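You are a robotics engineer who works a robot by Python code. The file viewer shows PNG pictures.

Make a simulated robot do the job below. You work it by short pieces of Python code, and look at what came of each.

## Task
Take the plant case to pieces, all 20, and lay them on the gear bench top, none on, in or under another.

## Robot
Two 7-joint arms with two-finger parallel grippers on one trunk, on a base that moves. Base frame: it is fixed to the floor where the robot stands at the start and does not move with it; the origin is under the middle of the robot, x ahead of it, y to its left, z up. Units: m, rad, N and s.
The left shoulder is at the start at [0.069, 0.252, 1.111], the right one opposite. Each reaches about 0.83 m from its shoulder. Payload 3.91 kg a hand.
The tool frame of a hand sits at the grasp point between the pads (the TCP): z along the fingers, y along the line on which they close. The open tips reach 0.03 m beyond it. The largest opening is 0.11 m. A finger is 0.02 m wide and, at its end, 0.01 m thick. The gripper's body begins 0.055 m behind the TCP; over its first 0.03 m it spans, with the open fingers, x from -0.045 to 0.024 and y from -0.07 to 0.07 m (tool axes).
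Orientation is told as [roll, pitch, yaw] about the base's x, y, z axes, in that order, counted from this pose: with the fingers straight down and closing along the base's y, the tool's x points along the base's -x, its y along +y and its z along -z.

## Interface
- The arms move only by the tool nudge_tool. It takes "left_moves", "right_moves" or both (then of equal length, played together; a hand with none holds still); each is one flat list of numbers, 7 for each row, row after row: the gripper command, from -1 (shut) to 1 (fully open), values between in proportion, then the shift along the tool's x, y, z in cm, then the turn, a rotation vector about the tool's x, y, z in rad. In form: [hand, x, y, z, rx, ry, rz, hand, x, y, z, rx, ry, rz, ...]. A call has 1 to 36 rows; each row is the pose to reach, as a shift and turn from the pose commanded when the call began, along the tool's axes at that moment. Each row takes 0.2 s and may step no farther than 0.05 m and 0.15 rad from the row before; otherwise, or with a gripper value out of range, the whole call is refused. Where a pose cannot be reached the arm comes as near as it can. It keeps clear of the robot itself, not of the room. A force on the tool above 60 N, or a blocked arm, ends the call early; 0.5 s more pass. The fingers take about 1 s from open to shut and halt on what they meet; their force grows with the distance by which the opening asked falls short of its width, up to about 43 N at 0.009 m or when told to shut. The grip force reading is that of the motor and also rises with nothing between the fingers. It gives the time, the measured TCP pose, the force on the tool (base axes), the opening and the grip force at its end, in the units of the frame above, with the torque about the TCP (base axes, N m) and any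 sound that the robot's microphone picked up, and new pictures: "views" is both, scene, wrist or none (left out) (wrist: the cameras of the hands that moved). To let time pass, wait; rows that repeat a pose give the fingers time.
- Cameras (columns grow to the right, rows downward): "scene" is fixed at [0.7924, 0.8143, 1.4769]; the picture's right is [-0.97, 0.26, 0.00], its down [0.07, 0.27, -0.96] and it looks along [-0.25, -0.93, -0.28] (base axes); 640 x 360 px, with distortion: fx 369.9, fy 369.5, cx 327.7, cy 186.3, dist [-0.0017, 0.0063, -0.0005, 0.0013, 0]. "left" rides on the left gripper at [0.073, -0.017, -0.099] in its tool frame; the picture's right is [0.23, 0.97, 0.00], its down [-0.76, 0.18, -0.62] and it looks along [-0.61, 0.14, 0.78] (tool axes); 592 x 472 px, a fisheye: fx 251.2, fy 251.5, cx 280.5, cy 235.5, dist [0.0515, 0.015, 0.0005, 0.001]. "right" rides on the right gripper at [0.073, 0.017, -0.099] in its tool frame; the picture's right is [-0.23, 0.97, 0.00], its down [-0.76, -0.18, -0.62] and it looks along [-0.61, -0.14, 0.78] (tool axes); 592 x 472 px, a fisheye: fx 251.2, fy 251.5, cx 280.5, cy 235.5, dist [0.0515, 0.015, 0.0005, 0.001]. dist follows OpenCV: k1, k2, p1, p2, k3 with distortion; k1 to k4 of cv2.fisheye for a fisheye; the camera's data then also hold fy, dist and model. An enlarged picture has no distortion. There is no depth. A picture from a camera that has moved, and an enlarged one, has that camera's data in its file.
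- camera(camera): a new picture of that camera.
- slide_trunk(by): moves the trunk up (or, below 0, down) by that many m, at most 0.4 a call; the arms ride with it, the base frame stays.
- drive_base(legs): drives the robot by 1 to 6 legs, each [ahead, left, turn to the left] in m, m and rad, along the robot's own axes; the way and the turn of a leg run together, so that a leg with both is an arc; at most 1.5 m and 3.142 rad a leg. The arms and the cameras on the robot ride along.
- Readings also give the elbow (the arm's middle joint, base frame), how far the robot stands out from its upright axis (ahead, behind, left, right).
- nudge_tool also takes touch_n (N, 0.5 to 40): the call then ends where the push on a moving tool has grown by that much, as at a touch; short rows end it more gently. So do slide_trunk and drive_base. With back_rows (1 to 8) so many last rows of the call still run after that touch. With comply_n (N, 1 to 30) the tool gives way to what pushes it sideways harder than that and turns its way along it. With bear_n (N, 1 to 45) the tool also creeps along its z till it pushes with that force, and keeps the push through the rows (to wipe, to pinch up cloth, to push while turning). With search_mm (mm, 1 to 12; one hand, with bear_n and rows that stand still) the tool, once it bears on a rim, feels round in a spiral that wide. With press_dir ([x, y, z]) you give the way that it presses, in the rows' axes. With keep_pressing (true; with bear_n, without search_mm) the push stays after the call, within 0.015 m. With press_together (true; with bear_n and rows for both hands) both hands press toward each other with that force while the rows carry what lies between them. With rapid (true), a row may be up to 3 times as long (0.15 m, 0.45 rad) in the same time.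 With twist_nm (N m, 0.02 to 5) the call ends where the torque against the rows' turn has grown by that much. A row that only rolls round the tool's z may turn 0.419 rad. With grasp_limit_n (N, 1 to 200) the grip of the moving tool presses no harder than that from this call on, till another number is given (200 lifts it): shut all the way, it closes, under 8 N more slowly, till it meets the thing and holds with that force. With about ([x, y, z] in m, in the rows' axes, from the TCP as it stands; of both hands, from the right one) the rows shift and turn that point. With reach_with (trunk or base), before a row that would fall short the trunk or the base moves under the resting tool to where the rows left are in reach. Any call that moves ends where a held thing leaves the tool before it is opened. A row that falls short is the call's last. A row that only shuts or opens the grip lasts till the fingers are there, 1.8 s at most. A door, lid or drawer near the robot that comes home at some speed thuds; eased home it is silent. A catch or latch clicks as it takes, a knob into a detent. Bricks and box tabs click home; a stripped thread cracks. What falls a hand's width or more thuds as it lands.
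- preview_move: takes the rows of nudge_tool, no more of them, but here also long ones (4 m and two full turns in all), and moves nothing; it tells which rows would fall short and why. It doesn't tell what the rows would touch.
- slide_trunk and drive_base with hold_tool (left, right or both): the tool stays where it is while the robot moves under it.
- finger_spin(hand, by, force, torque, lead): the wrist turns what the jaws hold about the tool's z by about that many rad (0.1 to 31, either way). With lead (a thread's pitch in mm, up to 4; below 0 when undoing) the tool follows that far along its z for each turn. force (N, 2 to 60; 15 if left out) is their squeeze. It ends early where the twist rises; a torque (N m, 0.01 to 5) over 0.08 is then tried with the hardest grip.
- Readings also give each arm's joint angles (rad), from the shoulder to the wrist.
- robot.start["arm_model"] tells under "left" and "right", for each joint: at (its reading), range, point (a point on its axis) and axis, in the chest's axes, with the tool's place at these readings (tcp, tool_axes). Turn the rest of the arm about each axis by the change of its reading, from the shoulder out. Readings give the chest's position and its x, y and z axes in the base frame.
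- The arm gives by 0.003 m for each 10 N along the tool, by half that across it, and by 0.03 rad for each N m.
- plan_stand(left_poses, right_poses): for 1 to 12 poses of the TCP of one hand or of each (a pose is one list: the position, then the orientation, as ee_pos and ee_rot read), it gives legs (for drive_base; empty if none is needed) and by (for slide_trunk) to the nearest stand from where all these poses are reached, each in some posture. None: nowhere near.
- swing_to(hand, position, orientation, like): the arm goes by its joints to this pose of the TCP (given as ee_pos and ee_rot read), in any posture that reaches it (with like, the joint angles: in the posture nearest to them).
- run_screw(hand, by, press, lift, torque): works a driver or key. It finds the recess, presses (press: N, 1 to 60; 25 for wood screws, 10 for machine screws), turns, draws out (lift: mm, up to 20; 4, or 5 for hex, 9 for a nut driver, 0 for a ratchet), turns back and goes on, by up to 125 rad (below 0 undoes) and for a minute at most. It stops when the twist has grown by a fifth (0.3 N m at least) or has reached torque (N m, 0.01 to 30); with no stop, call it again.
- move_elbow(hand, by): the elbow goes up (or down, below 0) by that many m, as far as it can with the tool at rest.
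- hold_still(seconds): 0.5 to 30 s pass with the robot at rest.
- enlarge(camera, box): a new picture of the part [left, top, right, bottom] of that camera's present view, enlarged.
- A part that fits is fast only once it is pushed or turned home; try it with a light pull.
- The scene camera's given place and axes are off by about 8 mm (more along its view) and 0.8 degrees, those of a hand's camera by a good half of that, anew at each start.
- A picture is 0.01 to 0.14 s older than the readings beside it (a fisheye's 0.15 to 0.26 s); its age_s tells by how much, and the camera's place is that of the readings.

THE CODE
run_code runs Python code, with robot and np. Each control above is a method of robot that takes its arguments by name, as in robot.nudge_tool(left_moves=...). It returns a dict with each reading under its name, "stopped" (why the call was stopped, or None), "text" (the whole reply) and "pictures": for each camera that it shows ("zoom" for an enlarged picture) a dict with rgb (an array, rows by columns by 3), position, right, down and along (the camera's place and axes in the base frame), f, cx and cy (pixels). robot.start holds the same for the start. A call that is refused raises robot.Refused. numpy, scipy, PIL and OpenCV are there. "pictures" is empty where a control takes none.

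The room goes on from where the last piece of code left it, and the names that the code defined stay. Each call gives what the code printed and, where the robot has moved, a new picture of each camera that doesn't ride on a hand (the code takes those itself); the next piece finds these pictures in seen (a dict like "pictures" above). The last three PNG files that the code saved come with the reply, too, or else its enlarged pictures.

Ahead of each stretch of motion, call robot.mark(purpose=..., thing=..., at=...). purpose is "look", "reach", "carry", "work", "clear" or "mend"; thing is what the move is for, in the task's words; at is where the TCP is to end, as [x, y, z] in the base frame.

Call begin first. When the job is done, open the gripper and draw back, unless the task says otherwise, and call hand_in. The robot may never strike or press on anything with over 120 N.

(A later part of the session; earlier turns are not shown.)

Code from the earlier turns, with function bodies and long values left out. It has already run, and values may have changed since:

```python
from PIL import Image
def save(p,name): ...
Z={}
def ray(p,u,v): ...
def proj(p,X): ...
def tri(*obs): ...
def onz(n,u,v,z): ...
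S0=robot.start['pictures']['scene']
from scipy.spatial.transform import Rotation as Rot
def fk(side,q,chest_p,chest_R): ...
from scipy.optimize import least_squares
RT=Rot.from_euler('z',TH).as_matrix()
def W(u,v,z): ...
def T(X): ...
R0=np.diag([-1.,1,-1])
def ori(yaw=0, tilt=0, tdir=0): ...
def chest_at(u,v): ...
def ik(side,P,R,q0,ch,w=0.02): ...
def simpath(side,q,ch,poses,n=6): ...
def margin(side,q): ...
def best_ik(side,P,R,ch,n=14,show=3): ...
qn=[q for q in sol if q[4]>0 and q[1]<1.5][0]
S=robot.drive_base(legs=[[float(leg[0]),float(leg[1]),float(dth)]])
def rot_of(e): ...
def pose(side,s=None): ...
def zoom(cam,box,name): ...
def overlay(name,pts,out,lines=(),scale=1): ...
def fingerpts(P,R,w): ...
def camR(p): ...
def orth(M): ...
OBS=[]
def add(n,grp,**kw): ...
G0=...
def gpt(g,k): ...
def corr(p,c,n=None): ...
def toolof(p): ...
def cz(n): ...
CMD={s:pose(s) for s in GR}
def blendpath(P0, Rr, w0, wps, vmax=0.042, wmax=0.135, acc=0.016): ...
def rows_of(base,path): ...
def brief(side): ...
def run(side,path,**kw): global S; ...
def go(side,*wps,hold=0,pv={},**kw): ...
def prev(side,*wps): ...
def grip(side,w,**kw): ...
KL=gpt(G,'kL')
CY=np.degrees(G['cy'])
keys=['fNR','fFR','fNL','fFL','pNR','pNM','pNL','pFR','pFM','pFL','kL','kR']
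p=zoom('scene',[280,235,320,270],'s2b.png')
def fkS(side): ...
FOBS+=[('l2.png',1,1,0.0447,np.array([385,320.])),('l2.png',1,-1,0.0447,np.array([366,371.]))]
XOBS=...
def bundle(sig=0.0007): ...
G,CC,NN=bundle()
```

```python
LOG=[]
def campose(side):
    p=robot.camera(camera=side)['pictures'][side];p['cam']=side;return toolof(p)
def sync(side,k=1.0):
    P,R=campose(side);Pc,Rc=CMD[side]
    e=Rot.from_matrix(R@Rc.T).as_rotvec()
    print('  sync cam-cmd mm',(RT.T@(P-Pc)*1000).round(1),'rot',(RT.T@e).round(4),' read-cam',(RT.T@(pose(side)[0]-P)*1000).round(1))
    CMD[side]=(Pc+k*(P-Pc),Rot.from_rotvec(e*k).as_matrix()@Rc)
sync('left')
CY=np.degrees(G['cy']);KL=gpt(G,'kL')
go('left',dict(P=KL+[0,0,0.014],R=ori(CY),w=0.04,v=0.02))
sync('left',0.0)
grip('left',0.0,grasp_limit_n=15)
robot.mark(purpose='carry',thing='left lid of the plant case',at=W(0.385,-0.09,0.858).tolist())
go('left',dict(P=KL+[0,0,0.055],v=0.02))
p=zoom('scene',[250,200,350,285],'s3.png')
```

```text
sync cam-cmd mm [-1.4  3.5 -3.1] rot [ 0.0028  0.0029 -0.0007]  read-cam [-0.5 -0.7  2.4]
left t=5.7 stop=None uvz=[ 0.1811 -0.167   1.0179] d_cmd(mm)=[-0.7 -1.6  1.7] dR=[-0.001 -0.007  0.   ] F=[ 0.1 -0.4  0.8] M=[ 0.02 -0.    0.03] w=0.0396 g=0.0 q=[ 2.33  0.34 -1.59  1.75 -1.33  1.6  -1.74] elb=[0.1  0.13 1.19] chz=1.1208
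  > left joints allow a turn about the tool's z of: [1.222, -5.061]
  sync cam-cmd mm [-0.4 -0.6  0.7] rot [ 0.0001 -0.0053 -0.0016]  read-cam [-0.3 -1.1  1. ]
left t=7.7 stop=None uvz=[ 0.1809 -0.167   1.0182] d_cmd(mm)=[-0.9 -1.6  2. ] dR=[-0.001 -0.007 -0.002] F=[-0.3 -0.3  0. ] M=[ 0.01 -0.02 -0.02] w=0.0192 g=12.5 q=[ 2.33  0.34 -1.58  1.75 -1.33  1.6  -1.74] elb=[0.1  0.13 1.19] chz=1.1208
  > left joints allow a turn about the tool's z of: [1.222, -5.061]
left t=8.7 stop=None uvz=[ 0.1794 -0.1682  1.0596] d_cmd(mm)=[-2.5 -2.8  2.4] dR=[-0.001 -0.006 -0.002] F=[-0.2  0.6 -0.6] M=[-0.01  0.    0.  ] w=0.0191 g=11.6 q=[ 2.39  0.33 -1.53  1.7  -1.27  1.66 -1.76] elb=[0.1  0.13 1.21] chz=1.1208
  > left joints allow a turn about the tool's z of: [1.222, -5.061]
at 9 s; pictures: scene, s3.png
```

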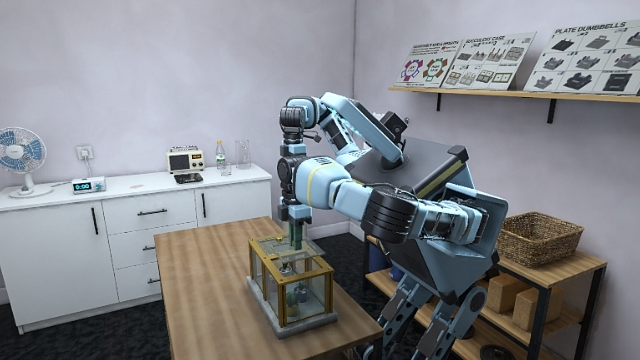

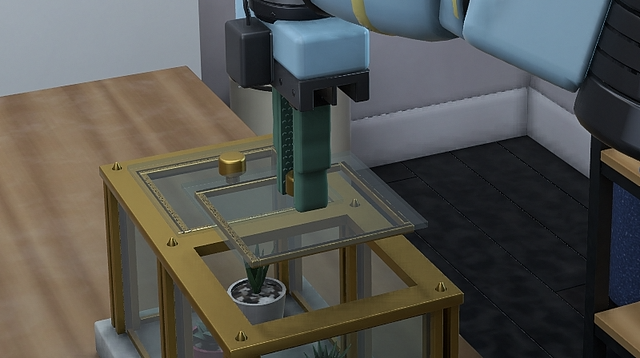

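```python
go('left',dict(P=W(0.378,-0.085,1.06),R=ori(0),r=0.035),dict(P=W(0.378,-0.085,0.905)))
sync('left',0.0)
P,R,pts,_=fkS('left');print([T(x).round(3).tolist() for x in pts[[3,5]]])
p=zoom('scene',[190,170,390,320],'s3.png')
```

```text
left t=11.3 stop=None uvz=[ 0.3781 -0.0865  0.9065] d_cmd(mm)=[ 0.1 -1.5  1.5] dR=[-0.002 -0.004  0.002] F=[ 0.7  0.4 -0.7] M=[-0.   -0.01 -0.01] w=0.0191 g=11.8 q=[ 2.08  0.2  -1.64  0.88 -1.52  1.52 -2.45] elb=[0.12 0.09 1.11] chz=1.1208
  > left joints allow a turn about the tool's z of: [0.524, -5.411]
  sync cam-cmd mm [-1.1 -1.7  2.1] rot [-0.0024 -0.0014 -0.0006]  read-cam [ 1.2  0.2 -0.6]
[[0.121, 0.085, 1.111], [0.377, -0.086, 1.097]]
at 11 s; pictures: scene, s3.png
```

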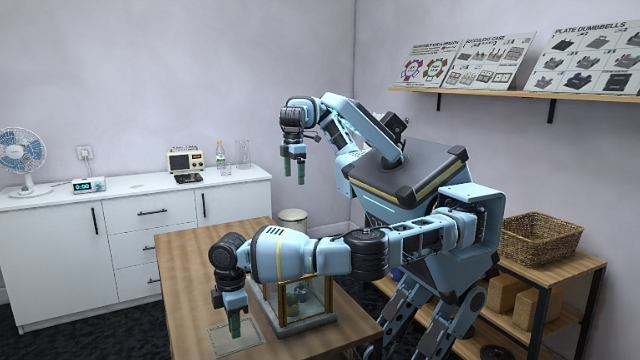

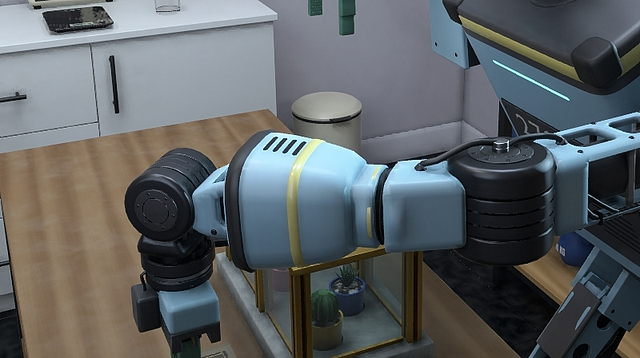

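```python
go('left',dict(P=W(0.378,-0.085,0.850),v=0.008),touch_n=3)
sync('left',0.0)
p=zoom('scene',[190,290,310,360],'s3.png')
```

```text
left t=14.1 stop=stopped in row 8 (left hand): the force on the tool changed by as much as was asked; the commanded pose now lies on the row's line, as far along as the tool got uvz=[ 0.3781 -0.0865  0.861 ] d_cmd(mm)=[ 0.1 -1.5 11. ] dR=[-0.002 -0.004 -0.   ] F=[ 0.9 -0.2 -0.2] M=[0.03 0.03 0.05] w=0.0191 g=11.9 q=[ 2.01  0.18 -1.66  0.85 -1.55  1.45 -2.47] elb=[0.12 0.08 1.09] chz=1.1208
  > left joints allow a turn about the tool's z of: [0.524, -5.411]
  > stopped in row 8 (left hand): the force on the tool changed by as much as was asked; the commanded pose now lies on the row's line, as far along as the tool got
  sync cam-cmd mm [ 0.3 -0.9 -0.7] rot [0.0008 0.0001 0.001 ]  read-cam [-0.3  0.9  0.7]
at 14 s; pictures: scene, s3.png
```

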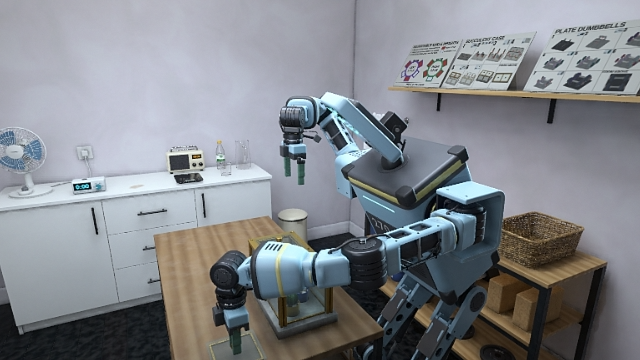

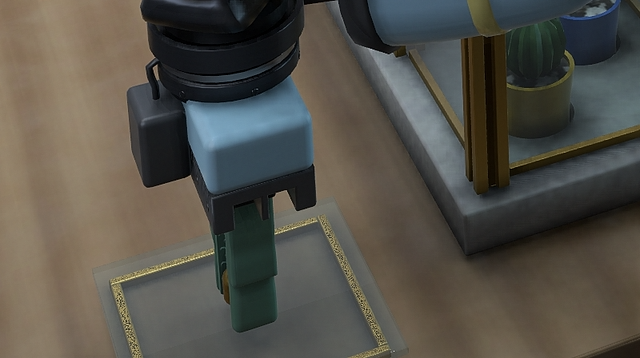

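```python
PK=W(0.05,0.15,1.12)
robot.mark(purpose='clear',thing='left lid of the plant case',at=PK.tolist())
P=CMD['left'][0]
path=[(*CMD['left'],0.04)]+blendpath(*CMD['left'],0.04,[dict(P=P+[0,0,0.06],r=0.02),dict(P=W(0.35,-0.02,1.06),r=0.06),dict(P=PK,R=ori(-10))])
run('left',path)
def chest(): return np.array(S['chest position']),np.array(S['chest axes']).T
KR=gpt(G,'kR')
Pg=KR+[0,0,0.085]
q,e,er=ik('right',Pg,ori(CY),qn,chest());print(q.round(2),e,er)
def eul(R): return Rot.from_matrix(R@R0.T).as_euler('xyz').tolist()
robot.mark(purpose='reach',thing='right lid of the plant case',at=(KR+[0,0,0.014]).tolist())
qs=np.array(S['right_joint angles'])
for t in np.linspace(0,1,7):
    P,R,pts,_=fk('right',qs+(q-qs)*t,*chest());print(T(P),(RT.T@R[:,2]).round(2),T(pts[3]))
```

```text
left t=18.2 stop=None uvz=[0.0503 0.1492 1.1203] d_cmd(mm)=[ 0.3 -0.8  0.3] dR=[ 0.002 -0.002 -0.004] F=[ 0.3 -0.4  0.2] M=[-0.01  0.02  0.02] w=0.04 g=0.0 q=[ 2.49  1.32 -1.31  2.21 -1.06  2.02 -2.3 ] elb=[-0.12  0.37  1.17] chz=1.1218
  > left joints allow a turn about the tool's z of: [0.698, -5.236]
[ 2.54  0.49 -1.66  1.77  2.   -1.63  1.27] 6.170107641101034e-07 4.11298843719396e-06
[ 0.057  -0.4708  1.16  ] [-0.  0. -1.] [-0.1637 -0.6863  1.3465]
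[ 0.0637 -0.5593  1.1628] [ 0.13  0.26 -0.96] [-0.2216 -0.7512  1.263 ]
[ 0.0834 -0.5887  1.1261] [ 0.16  0.5  -0.85] [-0.2119 -0.7835  1.1629]
[ 0.1254 -0.5458  1.0913] [ 0.07  0.65 -0.76] [-0.1402 -0.779   1.0937]
[ 0.1619 -0.4529  1.0816] [-0.08  0.63 -0.77] [-0.0412 -0.7392  1.088 ]
[ 0.1741 -0.3561  1.0841] [-0.14  0.4  -0.9 ] [ 0.0385 -0.671   1.1482]
[ 0.181  -0.3004  1.0872] [ 0.  0. -1.] [ 0.0635 -0.5842  1.2478]
at 18 s; pictures: scene
```

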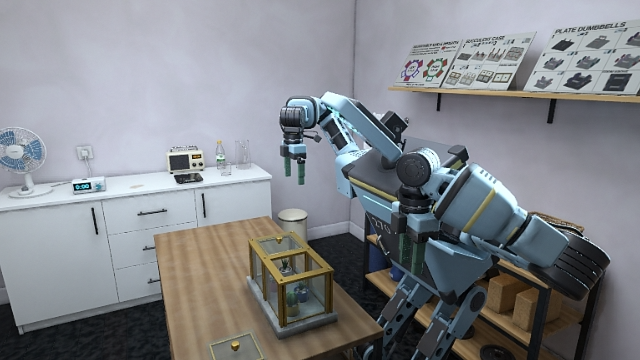

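```python
Pg=KR+[0,0,0.10]
q,e,er=ik('right',Pg,ori(CY),q,chest())
S=robot.swing_to(hand='right',position=Pg.tolist(),orientation=eul(ori(CY)),like=q.tolist())
CMD['right']=(Pg,ori(CY));brief('right');sync('right',0.0)
p=zoom('right',[150,40,330,230],'r3a.png');Z['t']=cz(p);overlay('t',[gpt(G,k) for k in keys],'o1.png')
p=zoom('right',[300,40,520,260],'r3b.png');Z['t']=cz(p);overlay('t',[gpt(G,k) for k in keys],'o2.png')
Image.open('o1.png').save('o1.png');Image.open('o2.png').save('o2.png')
```

```text
Traceback (most recent call last):
  File "code27", line 4, in <module>
    S=robot.swing_to(hand='right',position=Pg.tolist(),orientation=eul(ori(CY)),like=q.tolist())
Refused: it found no way there; nothing moved
at 18 s; pictures: scene
```

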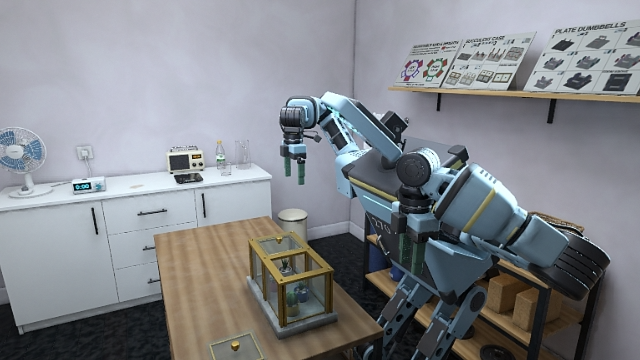

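```python
CMD['right']=pose('right')
prev('right',dict(P=Pg,R=ori(CY),w=0.05))
prev('right',dict(P=W(0.06,-0.65,1.05),R=ori(CY),w=0.05),dict(P=Pg))
prev('right',dict(P=W(0.08,-0.70,1.0),R=ori(CY),w=0.05),dict(P=W(0.2,-0.6,1.0)),dict(P=Pg))
print(robot.plan_stand(right_poses=[Pg.tolist()+eul(ori(CY))])['text'])
```

```text
8 rows
right hand would fall short: row 7, 8, 9 (row 7: joint 2 at its end (1 is at the shoulder); short by 0.025 m and 0.0 rad; another posture of the arm reaches the last pose; with reach_with the robot looks for a place from which the rows are in reach)
16 rows
right hand would fall short: row 15, 16, 17 (row 15: joint 2 at its end (1 is at the shoulder); short by 0.02 m and 0.0 rad; another posture of the arm reaches the last pose; with reach_with the robot looks for a place from which the rows are in reach)
20 rows
right hand would fall short: row 19, 20, 21 (row 19: joint 2 at its end (1 is at the shoulder); short by 0.024 m and 0.0 rad; another posture of the arm reaches the last pose; with reach_with the robot looks for a place from which the rows are in reach)
legs: []
by: 0.0
at 18 s; pictures: scene
```

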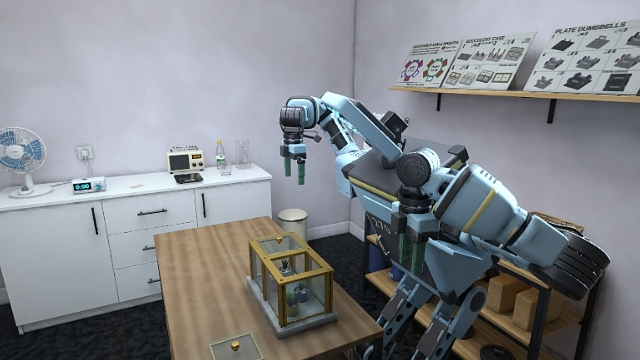

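```python
qs=np.array(S['right_joint angles']);chs=chest()
def evalswing(q):
    Ps=[fk('right',qs+(q-qs)*t,*chs) for t in np.linspace(0,1,15)]
    a,b=Ps[0][0],Ps[-1][0];d=(b-a)/np.linalg.norm(b-a)
    dev=max(np.linalg.norm(p[0]-(a+d*np.clip((p[0]-a)@d,0,np.linalg.norm(b-a)))) for p in Ps)
    return round(dev,3),round(min(a[2],b[2])-min(p[0][2] for p in Ps),3),round(max(np.degrees(np.arccos(-p[1][2,2])) for p in Ps))
cands=[]
for P in [KR+[0,0,0.07],KR+[0,0,0.10],KR+[0,0,0.15],W(0.14,-0.40,1.10),W(0.12,-0.47,1.10)]:
    for j1 in [2.2,2.5,2.8]:
        q0=q.copy();q0[0]=j1
        def f(x):
            p,r,_,_=fk('right',x,*chs);return np.r_[(p-P)*10,Rot.from_matrix(r@ori(CY).T).as_rotvec()*2,0.3*(x[0]-j1)]
        x=least_squares(f,q0).x
        print(T(P),x.round(2),margin('right',x).min().round(2),evalswing(x),T(fk('right',x,*chs)[2][3]).round(2));cands.append((P,x))
```

```text
[ 0.181  -0.3004  1.0722] [ 2.2   0.47 -1.27  1.79  1.77 -1.89  1.38] 0.11 (np.float64(0.146), np.float64(0.019), 34) [ 0.09 -0.58  1.16]
[ 0.181  -0.3004  1.0722] [ 2.5   0.5  -1.65  1.79  1.96 -1.62  1.29] 0.39 (np.float64(0.129), np.float64(0.001), 41) [ 0.07 -0.59  1.24]
[ 0.181  -0.3004  1.0722] [ 2.8   0.42 -2.03  1.79  2.2  -1.36  1.15] 0.17 (np.float64(0.111), np.float64(0.001), 50) [ 0.03 -0.57  1.31]
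[ 0.181  -0.3004  1.1022] [ 2.2   0.43 -1.18  1.74  1.77 -1.99  1.38] 0.02 (np.float64(0.146), np.float64(0.033), 34) [ 0.1  -0.57  1.16]
[ 0.181  -0.3004  1.1022] [ 2.5   0.49 -1.57  1.74  1.98 -1.7   1.29] 0.3 (np.float64(0.129), np.float64(0.015), 41) [ 0.07 -0.58  1.24]
[ 0.181  -0.3004  1.1022] [ 2.8   0.44 -1.95  1.74  2.21 -1.45  1.14] 0.17 (np.float64(0.113), np.float64(0.004), 49) [ 0.03 -0.57  1.31]
[ 0.181  -0.3004  1.1522] [ 2.2   0.35 -1.01  1.64  1.76 -2.16  1.39] -0.15 (np.float64(0.15), np.float64(0.061), 35) [ 0.1  -0.54  1.17]
[ 0.181  -0.3004  1.1522] [ 2.5   0.45 -1.43  1.64  1.99 -1.85  1.29] 0.15 (np.float64(0.134), np.float64(0.044), 41) [ 0.07 -0.57  1.24]
[ 0.181  -0.3004  1.1522] [ 2.8   0.43 -1.84  1.64  2.22 -1.6   1.13] 0.17 (np.float64(0.12), np.float64(0.031), 48) [ 0.03 -0.57  1.31]
[ 0.14 -0.4   1.1 ] [ 2.2   0.75 -1.15  1.99  1.89 -1.99  1.33] 0.02 (np.float64(0.131), np.float64(0.022), 26) [ 0.04 -0.66  1.16]
[ 0.14 -0.4   1.1 ] [ 2.5   0.81 -1.52  1.99  1.99 -1.77  1.24] 0.24 (np.float64(0.123), np.float64(0.015), 31) [ 0.02 -0.67  1.22]
[ 0.14 -0.4   1.1 ] [ 2.8   0.78 -1.89  1.99  2.11 -1.57  1.14] 0.17 (np.float64(0.115), np.float64(0.008), 38) [-0.01 -0.67  1.28]
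[ 0.12 -0.47  1.1 ] [ 2.2   0.98 -1.13  2.08  1.92 -2.01  1.2 ] 0.0 (np.float64(0.134), np.float64(0.017), 21) [-0.01 -0.71  1.15]
[ 0.12 -0.47  1.1 ] [ 2.5   1.02 -1.49  2.08  1.99 -1.84  1.13] 0.17 (np.float64(0.131), np.float64(0.015), 25) [-0.03 -0.72  1.2 ]
[ 0.12 -0.47  1.1 ] [ 2.8   1.01 -1.85  2.08  2.06 -1.69  1.05] 0.17 (np.float64(0.127), np.float64(0.015), 31) [-0.06 -0.72  1.24]
at 18 s; pictures: none, as the robot has not moved
```

```python
done=False
for i in [5,7,8,1,10,11,13,14]:
    P,x=cands[i]
    try:
        S=robot.swing_to(hand='right',position=P.tolist(),orientation=eul(ori(CY)),like=x.tolist())
        CMD['right']=(P,ori(CY));print('ok',i);brief('right');sync('right',0.0);done=True;break
    except robot.Refused as e: print(i,e)
```

```text
5 it found no way there; nothing moved
7 it found no way there; nothing moved
8 it found no way there; nothing moved
1 it found no way there; nothing moved
ok 10
right t=23.1 stop=None uvz=[ 0.1406 -0.4     1.0998] d_cmd(mm)=[ 0.6  0.  -0.2] dR=[0.006 0.002 0.003] F=[-0.1 -1.  -0.8] M=[ 0.01 -0.    0.01] w=0.1099 g=0.1 q=[ 2.44  0.8  -1.44  1.99  1.97 -1.81  1.26] elb=[ 0.02 -0.67  1.21] chz=1.1218
  sync cam-cmd mm [ 0.5  0.5 -0.4] rot [0.0036 0.0018 0.0014]  read-cam [ 0.1 -0.5  0.2]
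at 23 s; pictures: scene
```

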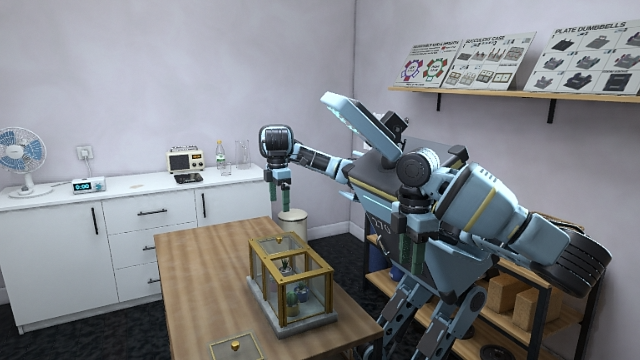

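```python
p=zoom('right',[300,60,520,260],'r3b.png');Z['t']=cz(p);overlay('t',[gpt(G,k) for k in keys],'o1.png')
go('right',dict(P=KR+[0,0,0.07],w=0.05),dict(P=KR+[0,0,0.04],w=0.04))
sync('right',0.0)
p=zoom('right',[160,70,420,300],'r4.png');Z['t']=cz(p)
overlay('t',[gpt(G,k) for k in keys]+fingerpts(*toolof(p),S['right_width'])[::2],'o2.png')
p=zoom('scene',[255,215,315,260],'s4.png');Z['t']=cz(p)
overlay('t',[gpt(G,k) for k in keys]+fingerpts(*toolof(Z['r4.png']),S['right_width'])[::2],'o3.png')
for n in ['o1.png','o2.png','o3.png']: Image.open(n).save(n)
```

```text
right t=24.8 stop=None uvz=[ 0.1807 -0.3002  1.0417] d_cmd(mm)=[-0.3  0.2 -0.5] dR=[ 0.004 -0.     0.003] F=[ 0.4  0.4 -0.2] M=[ 0.01 -0.02  0.02] w=0.04 g=0.1 q=[ 2.35  0.51 -1.54  1.83  1.84 -1.66  1.34] elb=[ 0.08 -0.59  1.2 ] chz=1.1221
  > right joints allow a turn about the tool's z of: [1.745, -4.363]
  sync cam-cmd mm [-0.4  0.4 -0.3] rot [ 0.0022 -0.0008  0.0012]  read-cam [ 0.1 -0.2 -0.2]
at 25 s; pictures: scene, o1.png, o2.png, o3.png
```

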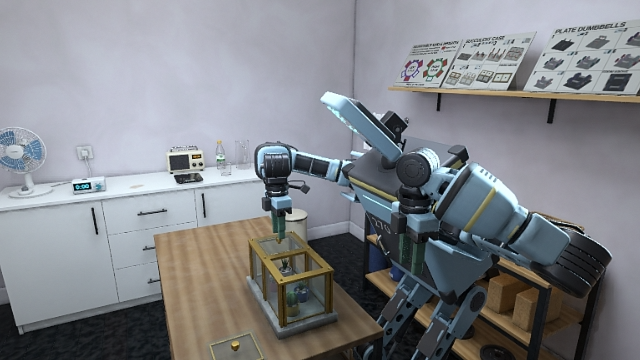

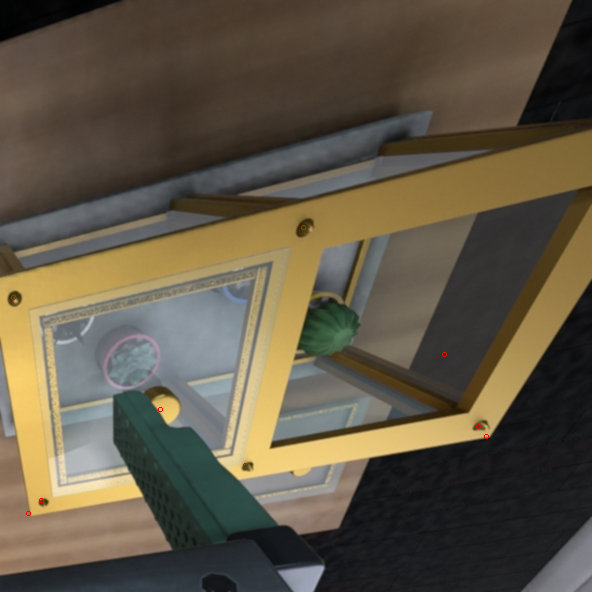

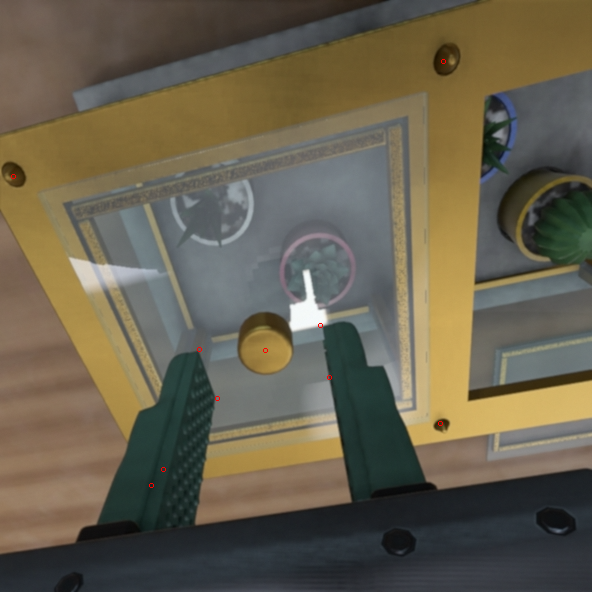

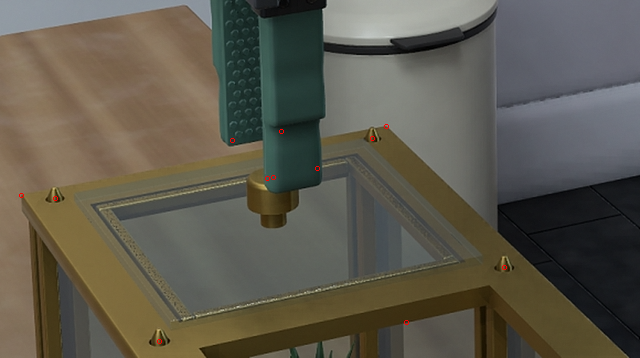

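```python
add('r3b.png','R3',pNR=(14,298),pNM=(305,228),pFR=(43,502),pFM=(248,466),pFL=(481,426),fFR=(30,515),fFL=(490,437),bNL=(432,111))
add('r4.png','R4',pNR=(14,174),pNM=(446,59),pFM=(441,425),kR=(265,350),bNR=(74,94))
XOBS+=[('s4.png','S','r4.png','R4',-1,-1,0.04,(229,145))]
go('right',dict(P=KR+[0,0,0.015],w=0.036,v=0.02))
grip('right',0.0,grasp_limit_n=15)
LP=W(0.09,-0.82,0.86)
prev('right',dict(P=KR+[0,0,0.06]),dict(P=W(0.16,-0.48,1.05)),dict(P=LP+[0,0,0.06],R=ori(0)),dict(P=LP),dict(P=LP+[0,0,0.08]),dict(P=W(0.16,-0.45,1.07)),dict(P=W(0.182,-0.233,1.07)),dict(P=W(0.182,-0.1,1.13)))
```

```text
right t=25.9 stop=None uvz=[ 0.1801 -0.3008  1.0183] d_cmd(mm)=[-0.9 -0.4  1.1] dR=[ 0.004 -0.     0.003] F=[0.  0.7 0.2] M=[0.01 0.03 0.  ] w=0.0361 g=0.0 q=[ 2.31  0.52 -1.56  1.86  1.8  -1.63  1.35] elb=[ 0.08 -0.59  1.18] chz=1.1221
  > right joints allow a turn about the tool's z of: [1.92, -4.363]
right t=27.7 stop=None uvz=[ 0.1801 -0.3008  1.0184] d_cmd(mm)=[-0.9 -0.4  1.2] dR=[ 0.004 -0.     0.003] F=[-0.2 -0.3  0. ] M=[ 0.    0.   -0.03] w=0.0188 g=12.6 q=[ 2.31  0.52 -1.56  1.86  1.8  -1.63  1.35] elb=[ 0.08 -0.59  1.18] chz=1.122
  > right joints allow a turn about the tool's z of: [1.92, -4.363]
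37 rows
every row is in reach
at 28 s; pictures: scene
```

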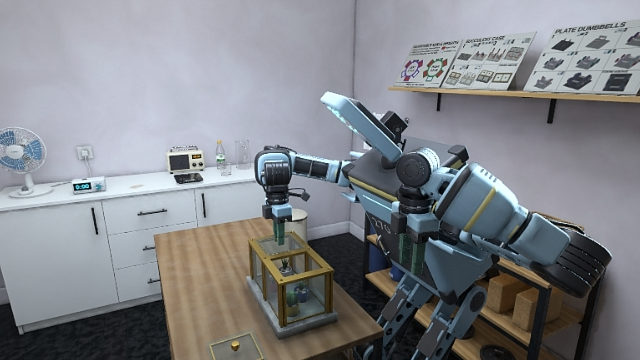

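```python
robot.mark(purpose='carry',thing='right lid of the plant case',at=LP.tolist())
ok=go('right',dict(P=KR+[0,0,0.065],v=0.02,r=0.02),dict(P=W(0.16,-0.48,1.05),r=0.08),dict(P=LP+[0,0,0.07],R=ori(0),r=0.05),dict(P=LP+[0,0,0.018]))
if ok: go('right',dict(P=LP+[0,0,-0.010],v=0.006),touch_n=3)
sync('right',0.0)
p=zoom('right',[60,0,540,330],'r5.png')
p=zoom('scene',[150,200,330,300],'s5.png')
```

```text
right t=32.0 stop=None uvz=[ 0.0912 -0.8216  0.8787] d_cmd(mm)=[ 1.2 -1.6  0.7] dR=[ 0.004 -0.    -0.004] F=[-0.3  0.6 -1.5] M=[-0.   -0.02 -0.01] w=0.0187 g=12.3 q=[ 2.03  1.67 -1.65  1.66  1.57 -1.45 -0.01] elb=[-0.21 -0.79  1.11] chz=1.1188
  > right joints allow a turn about the tool's z of: [2.967, -2.967]
right t=33.6 stop=stopped in row 5 (right hand): the force on the tool changed by as much as was asked; the commanded pose now lies on the row's line, as far along as the tool got uvz=[ 0.0903 -0.8197  0.8601] d_cmd(mm)=[ 0.3  0.3 10.1] dR=[ 0.004 -0.    -0.004] F=[-0.2 -0.2  0.2] M=[-0.01 -0.04  0.  ] w=0.0187 g=13.0 q=[ 2.    1.66 -1.67  1.65  1.57 -1.39 -0.01] elb=[-0.21 -0.79  1.1 ] chz=1.1188
  > right joints allow a turn about the tool's z of: [2.967, -2.967]
  > stopped in row 5 (right hand): the force on the tool changed by as much as was asked; the commanded pose now lies on the row's line, as far along as the tool got
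  sync cam-cmd mm [0.3 0.3 1.2] rot [-0.003   0.0002 -0.0007]  read-cam [-0.3 -0.3 -1.2]
at 34 s; pictures: scene, r5.png, s5.png
```

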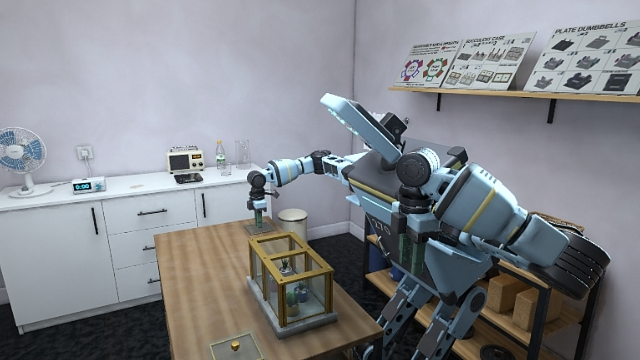

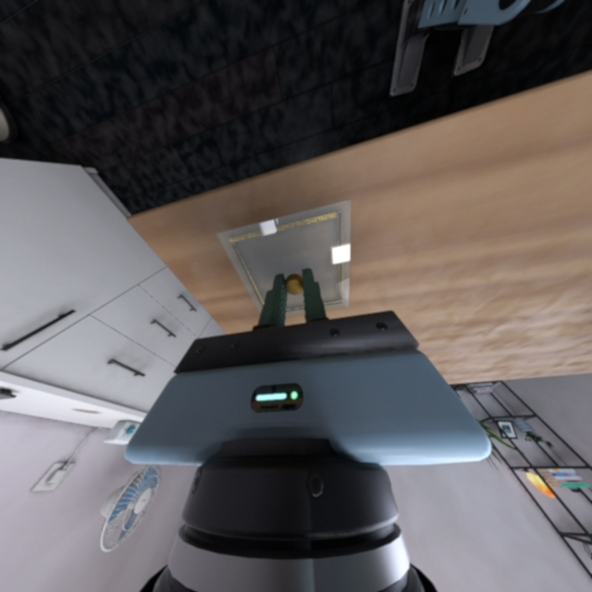

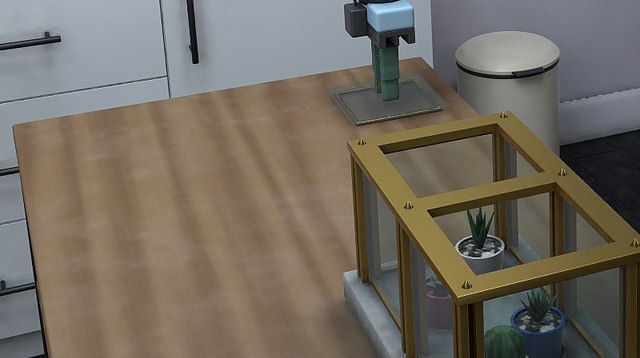

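```python
add('r5.png','R5',tNR=(128,218))
G,CC,NN=bundle()
CY=np.degrees(G['cy']);FC=W(G['cu'],G['cv'],G['fz'])
def cT(n,u,v,z): return T(onz(cz(n),u,v,z))
print('bar edge',cT('r4.png',485,96,G['fz']),cT('r4.png',470,400,G['fz']))
print('fz',[ (z,proj(cz('s4.png'),gpt(G,'fFR')-[0,0,z]).round()) for z in (0,0.008,0.01,0.012)])
robot.mark(purpose='clear',thing='right lid of the plant case',at=(LP+[0,0,0.06]).tolist())
run('right',[(*CMD['right'],0.04)])
robot.mark(purpose='reach',thing='top frame of the plant case',at=(FC+[0,0,0.02]).tolist())
go('right',dict(P=CMD['right'][0]+[0,0,0.08],r=0.04),dict(P=W(0.16,-0.50,1.06),R=ori(CY),w=0.055,r=0.08),dict(P=FC+[0,0,0.085],r=0.035),dict(P=FC+[0,0,0.045]))
sync('right',0.0)
p=zoom('right',[130,60,450,310],'r6.png');Z['t']=cz(p)
keys=keys[:10]
overlay('t',[gpt(G,k) for k in keys]+[FC]+fingerpts(*toolof(p),S['right_width'])[::2],'o2.png')
p=zoom('scene',[245,215,345,290],'s6.png');Z['t']=cz(p)
overlay('t',[gpt(G,k) for k in keys]+fingerpts(*toolof(Z['r6.png']),S['right_width'])[::2],'o3.png')
for n in ['o2.png','o3.png']: Image.open(n).save(n)
```

```text
{'cu': (0.1814, 0.0006), 'cv': (-0.233, 0.0005), 'cy': (-0.0089, 0.0022), 'fu': (0.0783, 0.0002), 'fv': (0.1461, 0.0004), 'fz': (0.9787, 0.0012), 'pu': (0.0677, 0.0002), 'pv': (0.1354, 0.0004), 'bu': (0.0873, 0.0003), 'bv': (0.1547, 0.0005), 'bz': (0.8427, 0.0014), 'tz': (0.8183, 0.0017), 'kz': (1.0028, 0.0012), 'kLu': (-0.0007, 0.0004), 'kLv': (0.0677, 0.0003), 'kRu': (-0.0005, 0.0004), 'kRv': (-0.0674, 0.0004), 'tu': (-0.0018, 0.0011), 'tv': (0.0062, 0.0013), 'ty': (0.0011, 0.0018), 'td': (0.5178, 0.003), 'tl': (0.9636, 0.0033), 'tipz': (0.0303, 0.001), 'tipx': (0.0095, 0.0002), 'tipy': (0.0009, 0.0003)}
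left [ 0.0018 -0.0002 -0.0054  0.0057  0.0044  0.0003]
right [ 0.0011 -0.0018 -0.0074  0.0059  0.0033 -0.0073]
scene [-0.0087  0.0026  0.0001 -0.0058  0.0101 -0.0029]
L0 [ 0.0005  0.0005 -0.0003  0.0027 -0.0016  0.0011]
L1 [-0.002   0.0002  0.0004  0.0003  0.0015 -0.0013]
L2 [-0.0002 -0.0004  0.0003 -0.0005  0.0001  0.0007]
R0 [ 0.0003 -0.0002  0.0005 -0.0002 -0.0021 -0.0016]
R1 [ 0.0001  0.0004  0.0001  0.0005 -0.0014  0.001 ]
R3 [-0.0001 -0.0004 -0.0002  0.0003  0.0015 -0.0018]
R4 [ 0.0005 -0.0001 -0.0005 -0.0011  0.0008  0.0009]
R5 [ 0.0002  0.0002 -0.0002  0.0004 -0.0002  0.0002]
rms 0.9967688520690222 [('b.png', 'gFL', [-0.6, 3.1]), ('c.png', 'tNL', [-0.6, -3.2]), ('la.png', 'bNL', [-1.7, 6.3])] [ 0.6  1.   0.4  0.3 -0.6  0.1  0.2  0.1 -0.1  0.6  0.1  0.6  0.1 -1.
  0.2 -0.5 -0.4 -0.8 -0.  -1.5 -2.5 -0.  -0.2  0.   0.6 -0.3  0.9 -1.6]
bar edge [ 0.125  -0.2202  0.9787] [ 0.2389 -0.2205  0.9787]
fz [(0, array([ 22., 196.])), (0.008, array([ 23., 214.])), (0.01, array([ 23., 219.])), (0.012, array([ 23., 223.]))]
right t=34.1 stop=None uvz=[ 0.0903 -0.8197  0.86  ] d_cmd(mm)=[ 0.   0.  -0.1] dR=[0. 0. 0.] F=[-0.7 -0.1  0.8] M=[0.01 0.02 0.05] w=0.04 g=0.0 q=[ 2.    1.66 -1.67  1.65  1.57 -1.39 -0.  ] elb=[-0.21 -0.79  1.1 ] chz=1.1188
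  > right joints allow a turn about the tool's z of: [2.967, -2.967]
right t=38.6 stop=None uvz=[ 0.1782 -0.2331  1.0217] d_cmd(mm)=[-3.2 -0.1 -2. ] dR=[-0.004  0.001  0.002] F=[-1.1 -0.2  0.1] M=[0.01 0.01 0.01] w=0.0539 g=0.1 q=[ 2.26  0.32 -1.48  1.73  1.77 -1.69  1.44] elb=[ 0.11 -0.53  1.17] chz=1.1207
  > right joints allow a turn about the tool's z of: [1.571, -4.363]
  sync cam-cmd mm [-3.   1.3 -1.8] rot [-0.0053 -0.0003  0.0039]  read-cam [-0.2 -1.4 -0.2]
at 39 s; pictures: scene, s6.png, o2.png, o3.png
```

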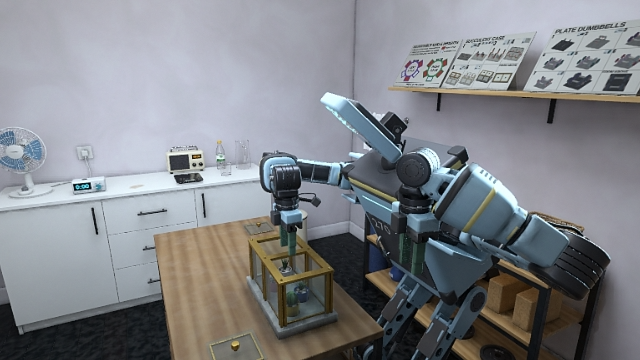

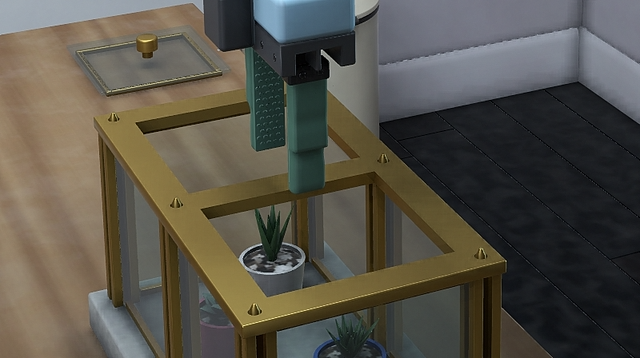

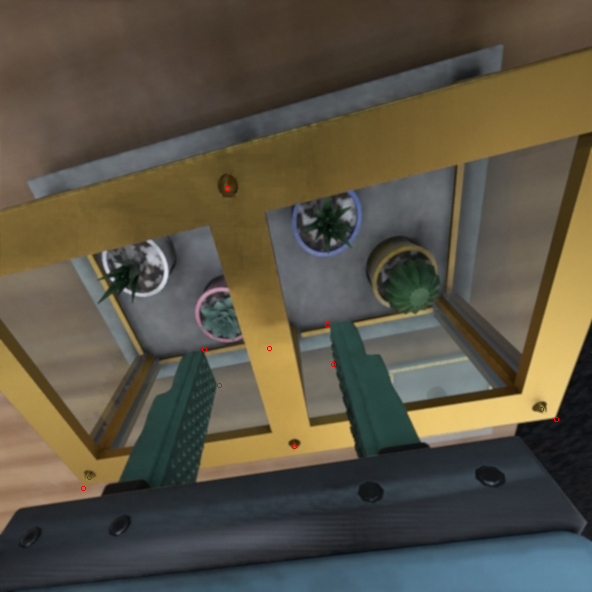

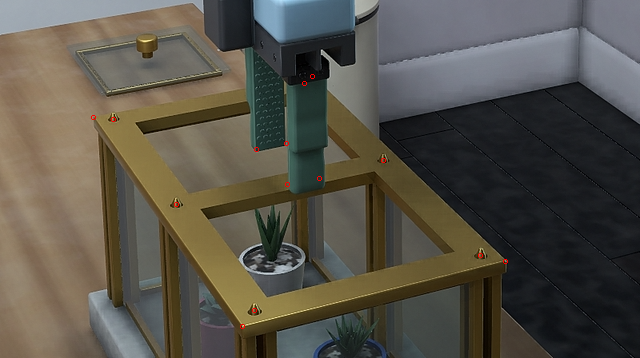

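```python
sync('right',1.0)
go('right',dict(P=FC+[0,0,0.0207],R=ori(CY),w=0.042,v=0.015))
sync('right',0.0)
grip('right',0.0,grasp_limit_n=35)
robot.mark(purpose='carry',thing='top frame of the plant case',at=W(0.10,-0.575,0.849).tolist())
go('right',dict(P=FC+[0,0,0.0207+0.022],v=0.006),touch_n=30)
p=zoom('scene',[238,215,348,335],'s7.png')
```

```text
sync cam-cmd mm [-3.   1.3 -1.8] rot [-0.0053 -0.0003  0.0039]  read-cam [-0.2 -1.4 -0.2]
right t=39.6 stop=None uvz=[ 0.1813 -0.2345  0.999 ] d_cmd(mm)=[-0.1 -1.5 -0.4] dR=[-0.001 -0.001  0.005] F=[-0.2  0.6 -0.3] M=[0.02 0.01 0.03] w=0.0421 g=0.0 q=[ 2.22  0.33 -1.51  1.75  1.72 -1.66  1.44] elb=[ 0.11 -0.53  1.16] chz=1.1206
  > right joints allow a turn about the tool's z of: [1.571, -4.363]
  sync cam-cmd mm [-0.5 -0.6 -1.4] rot [-0.001  -0.0028  0.0056]  read-cam [ 0.4 -0.9  1. ]
right t=40.6 stop=None uvz=[ 0.1813 -0.2345  0.999 ] d_cmd(mm)=[-0.1 -1.5 -0.4] dR=[-0.001 -0.001  0.005] F=[-1.3  0.4  0.3] M=[-0.01 -0.02 -0.02] w=0.022 g=33.7 q=[ 2.22  0.33 -1.51  1.75  1.72 -1.66  1.44] elb=[ 0.11 -0.53  1.16] chz=1.1206
  > right joints allow a turn about the tool's z of: [1.571, -4.363]
right t=41.8 stop=None uvz=[ 0.1829 -0.2344  1.0218] d_cmd(mm)=[ 1.4 -1.4  0.4] dR=[-0.001 -0.003  0.005] F=[-0.7 -0.6 -4.5] M=[-0.02  0.   -0.01] w=0.022 g=34.3 q=[ 2.25  0.32 -1.48  1.72  1.76 -1.69  1.43] elb=[ 0.11 -0.53  1.17] chz=1.1206
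  > right joints allow a turn about the tool's z of: [1.571, -4.363]
at 42 s; pictures: scene, s7.png
```

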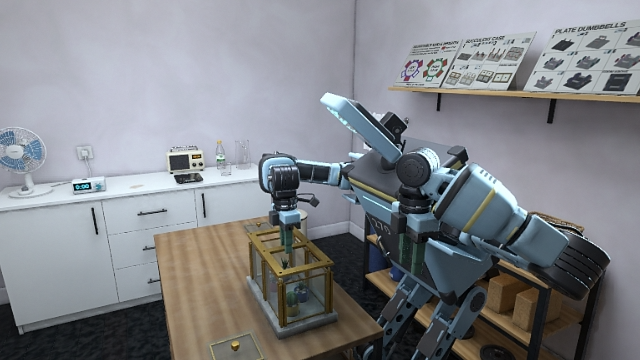

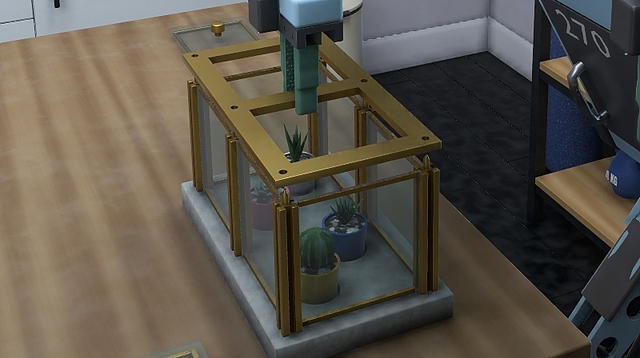

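```python
FP=W(0.10,-0.577,0.848)
ok=go('right',dict(P=FC+[0,0,0.075],r=0.02),dict(P=W(0.10,-0.577,1.05),R=ori(0),r=0.03),dict(P=FP+[0,0,0.016]))
if ok: go('right',dict(P=FP+[0,0,-0.008],v=0.006),touch_n=4)
sync('right',0.0)
p=zoom('scene',[200,205,330,300],'s8.png')
p=zoom('scene',[240,225,340,335],'s8b.png')
p=zoom('left',[0,60,260,330],'l8.png')
```

```text
right t=45.6 stop=None uvz=[ 0.1    -0.5779  0.864 ] d_cmd(mm)=[ 0.  -0.9  0. ] dR=[ 0.002 -0.003 -0.002] F=[-0.4  1.2 -4.3] M=[ 0.04 -0.02  0.04] w=0.022 g=34.0 q=[ 1.82  1.41 -1.5   2.21  1.43 -1.45  0.81] elb=[-0.13 -0.78  1.1 ] chz=1.1209
  > right joints allow a turn about the tool's z of: [2.094, -3.665]
right t=47.1 stop=stopped in row 5 (right hand): the force on the tool changed by as much as was asked; the commanded pose now lies on the row's line, as far along as the tool got uvz=[ 0.1008 -0.5771  0.8491] d_cmd(mm)=[ 0.8 -0.1  9.1] dR=[ 0.002 -0.004 -0.002] F=[ 0.8 -0.6 -3.1] M=[-0.01  0.   -0.01] w=0.022 g=34.2 q=[ 1.79  1.4  -1.51  2.2   1.4  -1.42  0.81] elb=[-0.13 -0.78  1.09] chz=1.1208
  > right joints allow a turn about the tool's z of: [2.094, -3.665]
  > stopped in row 5 (right hand): the force on the tool changed by as much as was asked; the commanded pose now lies on the row's line, as far along as the tool got
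  sync cam-cmd mm [-0.6  0.3  0.6] rot [-0.0002  0.0013  0.0007]  read-cam [ 0.6 -0.3 -0.6]
at 47 s; pictures: scene, s8.png, s8b.png, l8.png
```

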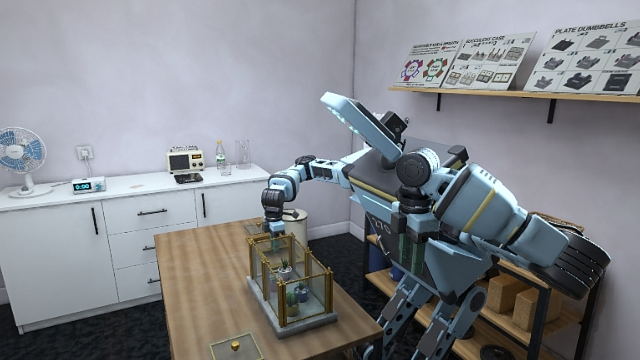

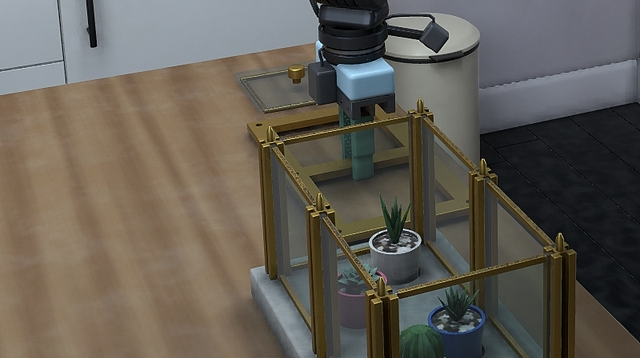

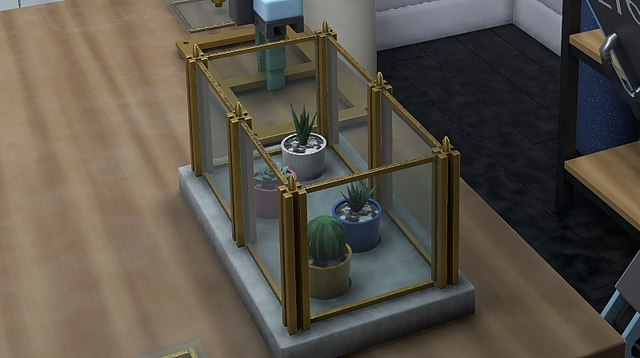

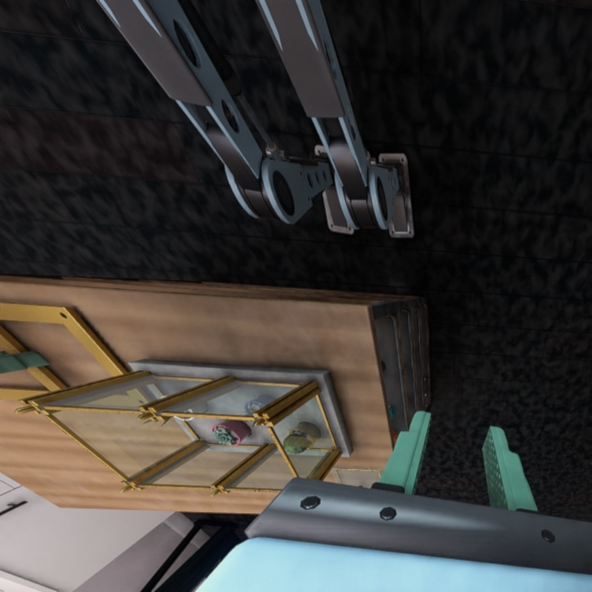

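```python
p=zoom('scene',[272,262,338,300],'s9a.png')
p=zoom('scene',[272,298,338,336],'s9b.png')
p=zoom('scene',[244,230,310,268],'s9c.png')
```

```text
at 47 s; pictures: s9a.png, s9b.png, s9c.png
```

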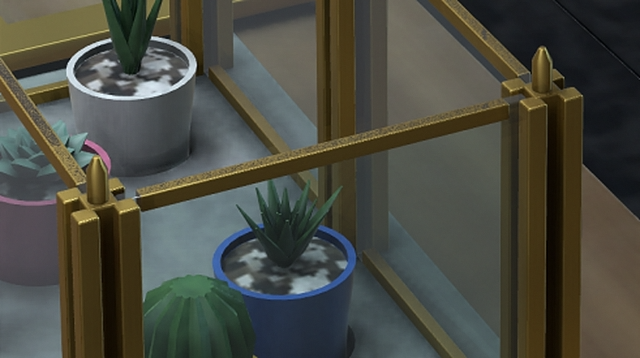

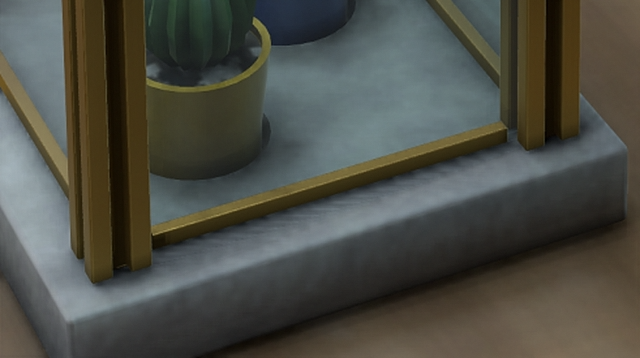

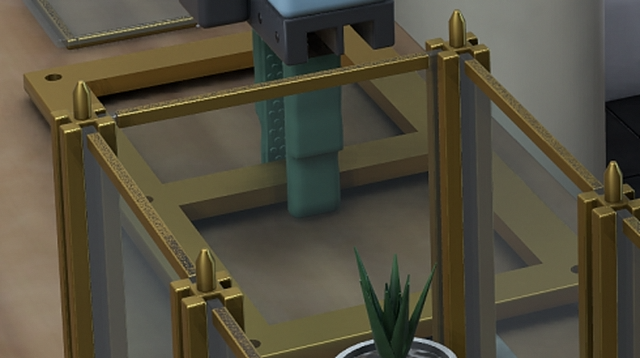

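```python
def Cs(a,b,z):
    c,s=np.cos(G['cy']),np.sin(G['cy']);return W(G['cu']+c*a-s*b,G['cv']+s*a+c*b,z)
PU,PV=G['pu'],G['pv'];ZP=G['fz']-0.010;ZT=0.819
print([T(onz(cz('s9a.png'),u,v,ZP)) for u,v in [(140,192),(505,100)]],T(Cs(0,PV,ZP)))
PANES={'right end':(0,-PV,0),'far right':(PU,-PV/2,90),'near right':(-PU,-PV/2,90),'far left':(PU,PV/2,90),'near left':(-PU,PV/2,90),'left end':(0,PV,0)}
def panelines(name):
    a,b,y=PANES[name];d=np.array([0.055,0]) if y==0 else np.array([0,0.055])
    return [(Cs(a-d[0],b-d[1],ZP),Cs(a+d[0],b+d[1],ZP))]
def pins(): return [Cs(a*PU,b*PV,ZP+0.016) for a in(-1,1) for b in (-1,0,1)]
def look_pane(name,n):
    p=zoom('right',[160,60,420,300],n);Z['t']=cz(p)
    P,R=toolof(p)
    overlay('t',pins(),'o2.png',panelines(name))
    X=Cs(*PANES[name][:2],ZP);c=proj(dict(S0),X)
    p=zoom('scene',[c[0]-30,c[1]-22,c[0]+30,c[1]+14],'s'+n);Z['t']=cz(p)
    overlay('t',pins()+fingerpts(P,R,S['right_width'])[::2],'o3.png',panelines(name))
    for n in ['o2.png','o3.png']: Image.open(n).save(n)
robot.mark(purpose='clear',thing='top frame of the plant case',at=(FP+[0,0,0.06]).tolist())
run('right',[(*CMD['right'],0.045)])
name='right end';X=Cs(*PANES[name][:2],ZP)
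robot.mark(purpose='reach',thing='right end pane of the plant case',at=(X+[0,0,0.005]).tolist())
go('right',dict(P=W(0.105,-0.572,0.93),r=0.04),dict(P=W(0.16,-0.47,1.05),R=ori(CY),w=0.03,r=0.06),dict(P=X+[0,0,0.085],r=0.03),dict(P=X+[0,0,0.042]))
sync('right',1.0)
look_pane(name,'r10.png')
```

```text
[array([ 0.2372, -0.1003,  0.9687]), array([ 0.1254, -0.0996,  0.9687])] [ 0.1826 -0.0976  0.9687]
right t=47.6 stop=None uvz=[ 0.0996 -0.5768  0.8501] d_cmd(mm)=[-1.3  0.3  1. ] dR=[0. 0. 0.] F=[-0.2 -0.4 -0.2] M=[0.01 0.01 0.03] w=0.0446 g=0.0 q=[ 1.79  1.4  -1.51  2.21  1.4  -1.42  0.81] elb=[-0.13 -0.78  1.09] chz=1.1209
  > right joints allow a turn about the tool's z of: [2.094, -3.665]
right t=50.5 stop=None uvz=[ 0.181  -0.368   1.0104] d_cmd(mm)=[ 0.7  0.5 -0.3] dR=[ 0.     0.007 -0.002] F=[0.  0.2 0.1] M=[-0.   -0.01 -0.03] w=0.0298 g=0.0 q=[ 2.21  0.7  -1.47  1.94  1.74 -1.71  1.26] elb=[ 0.06 -0.64  1.15] chz=1.1229
  > right joints allow a turn about the tool's z of: [1.745, -4.189]
  sync cam-cmd mm [ 0.1  2.  -0.9] rot [ 0.002   0.0072 -0.0004]  read-cam [ 0.6 -1.6  0.6]
at 50 s; pictures: scene, sr10.png, o2.png, o3.png
```

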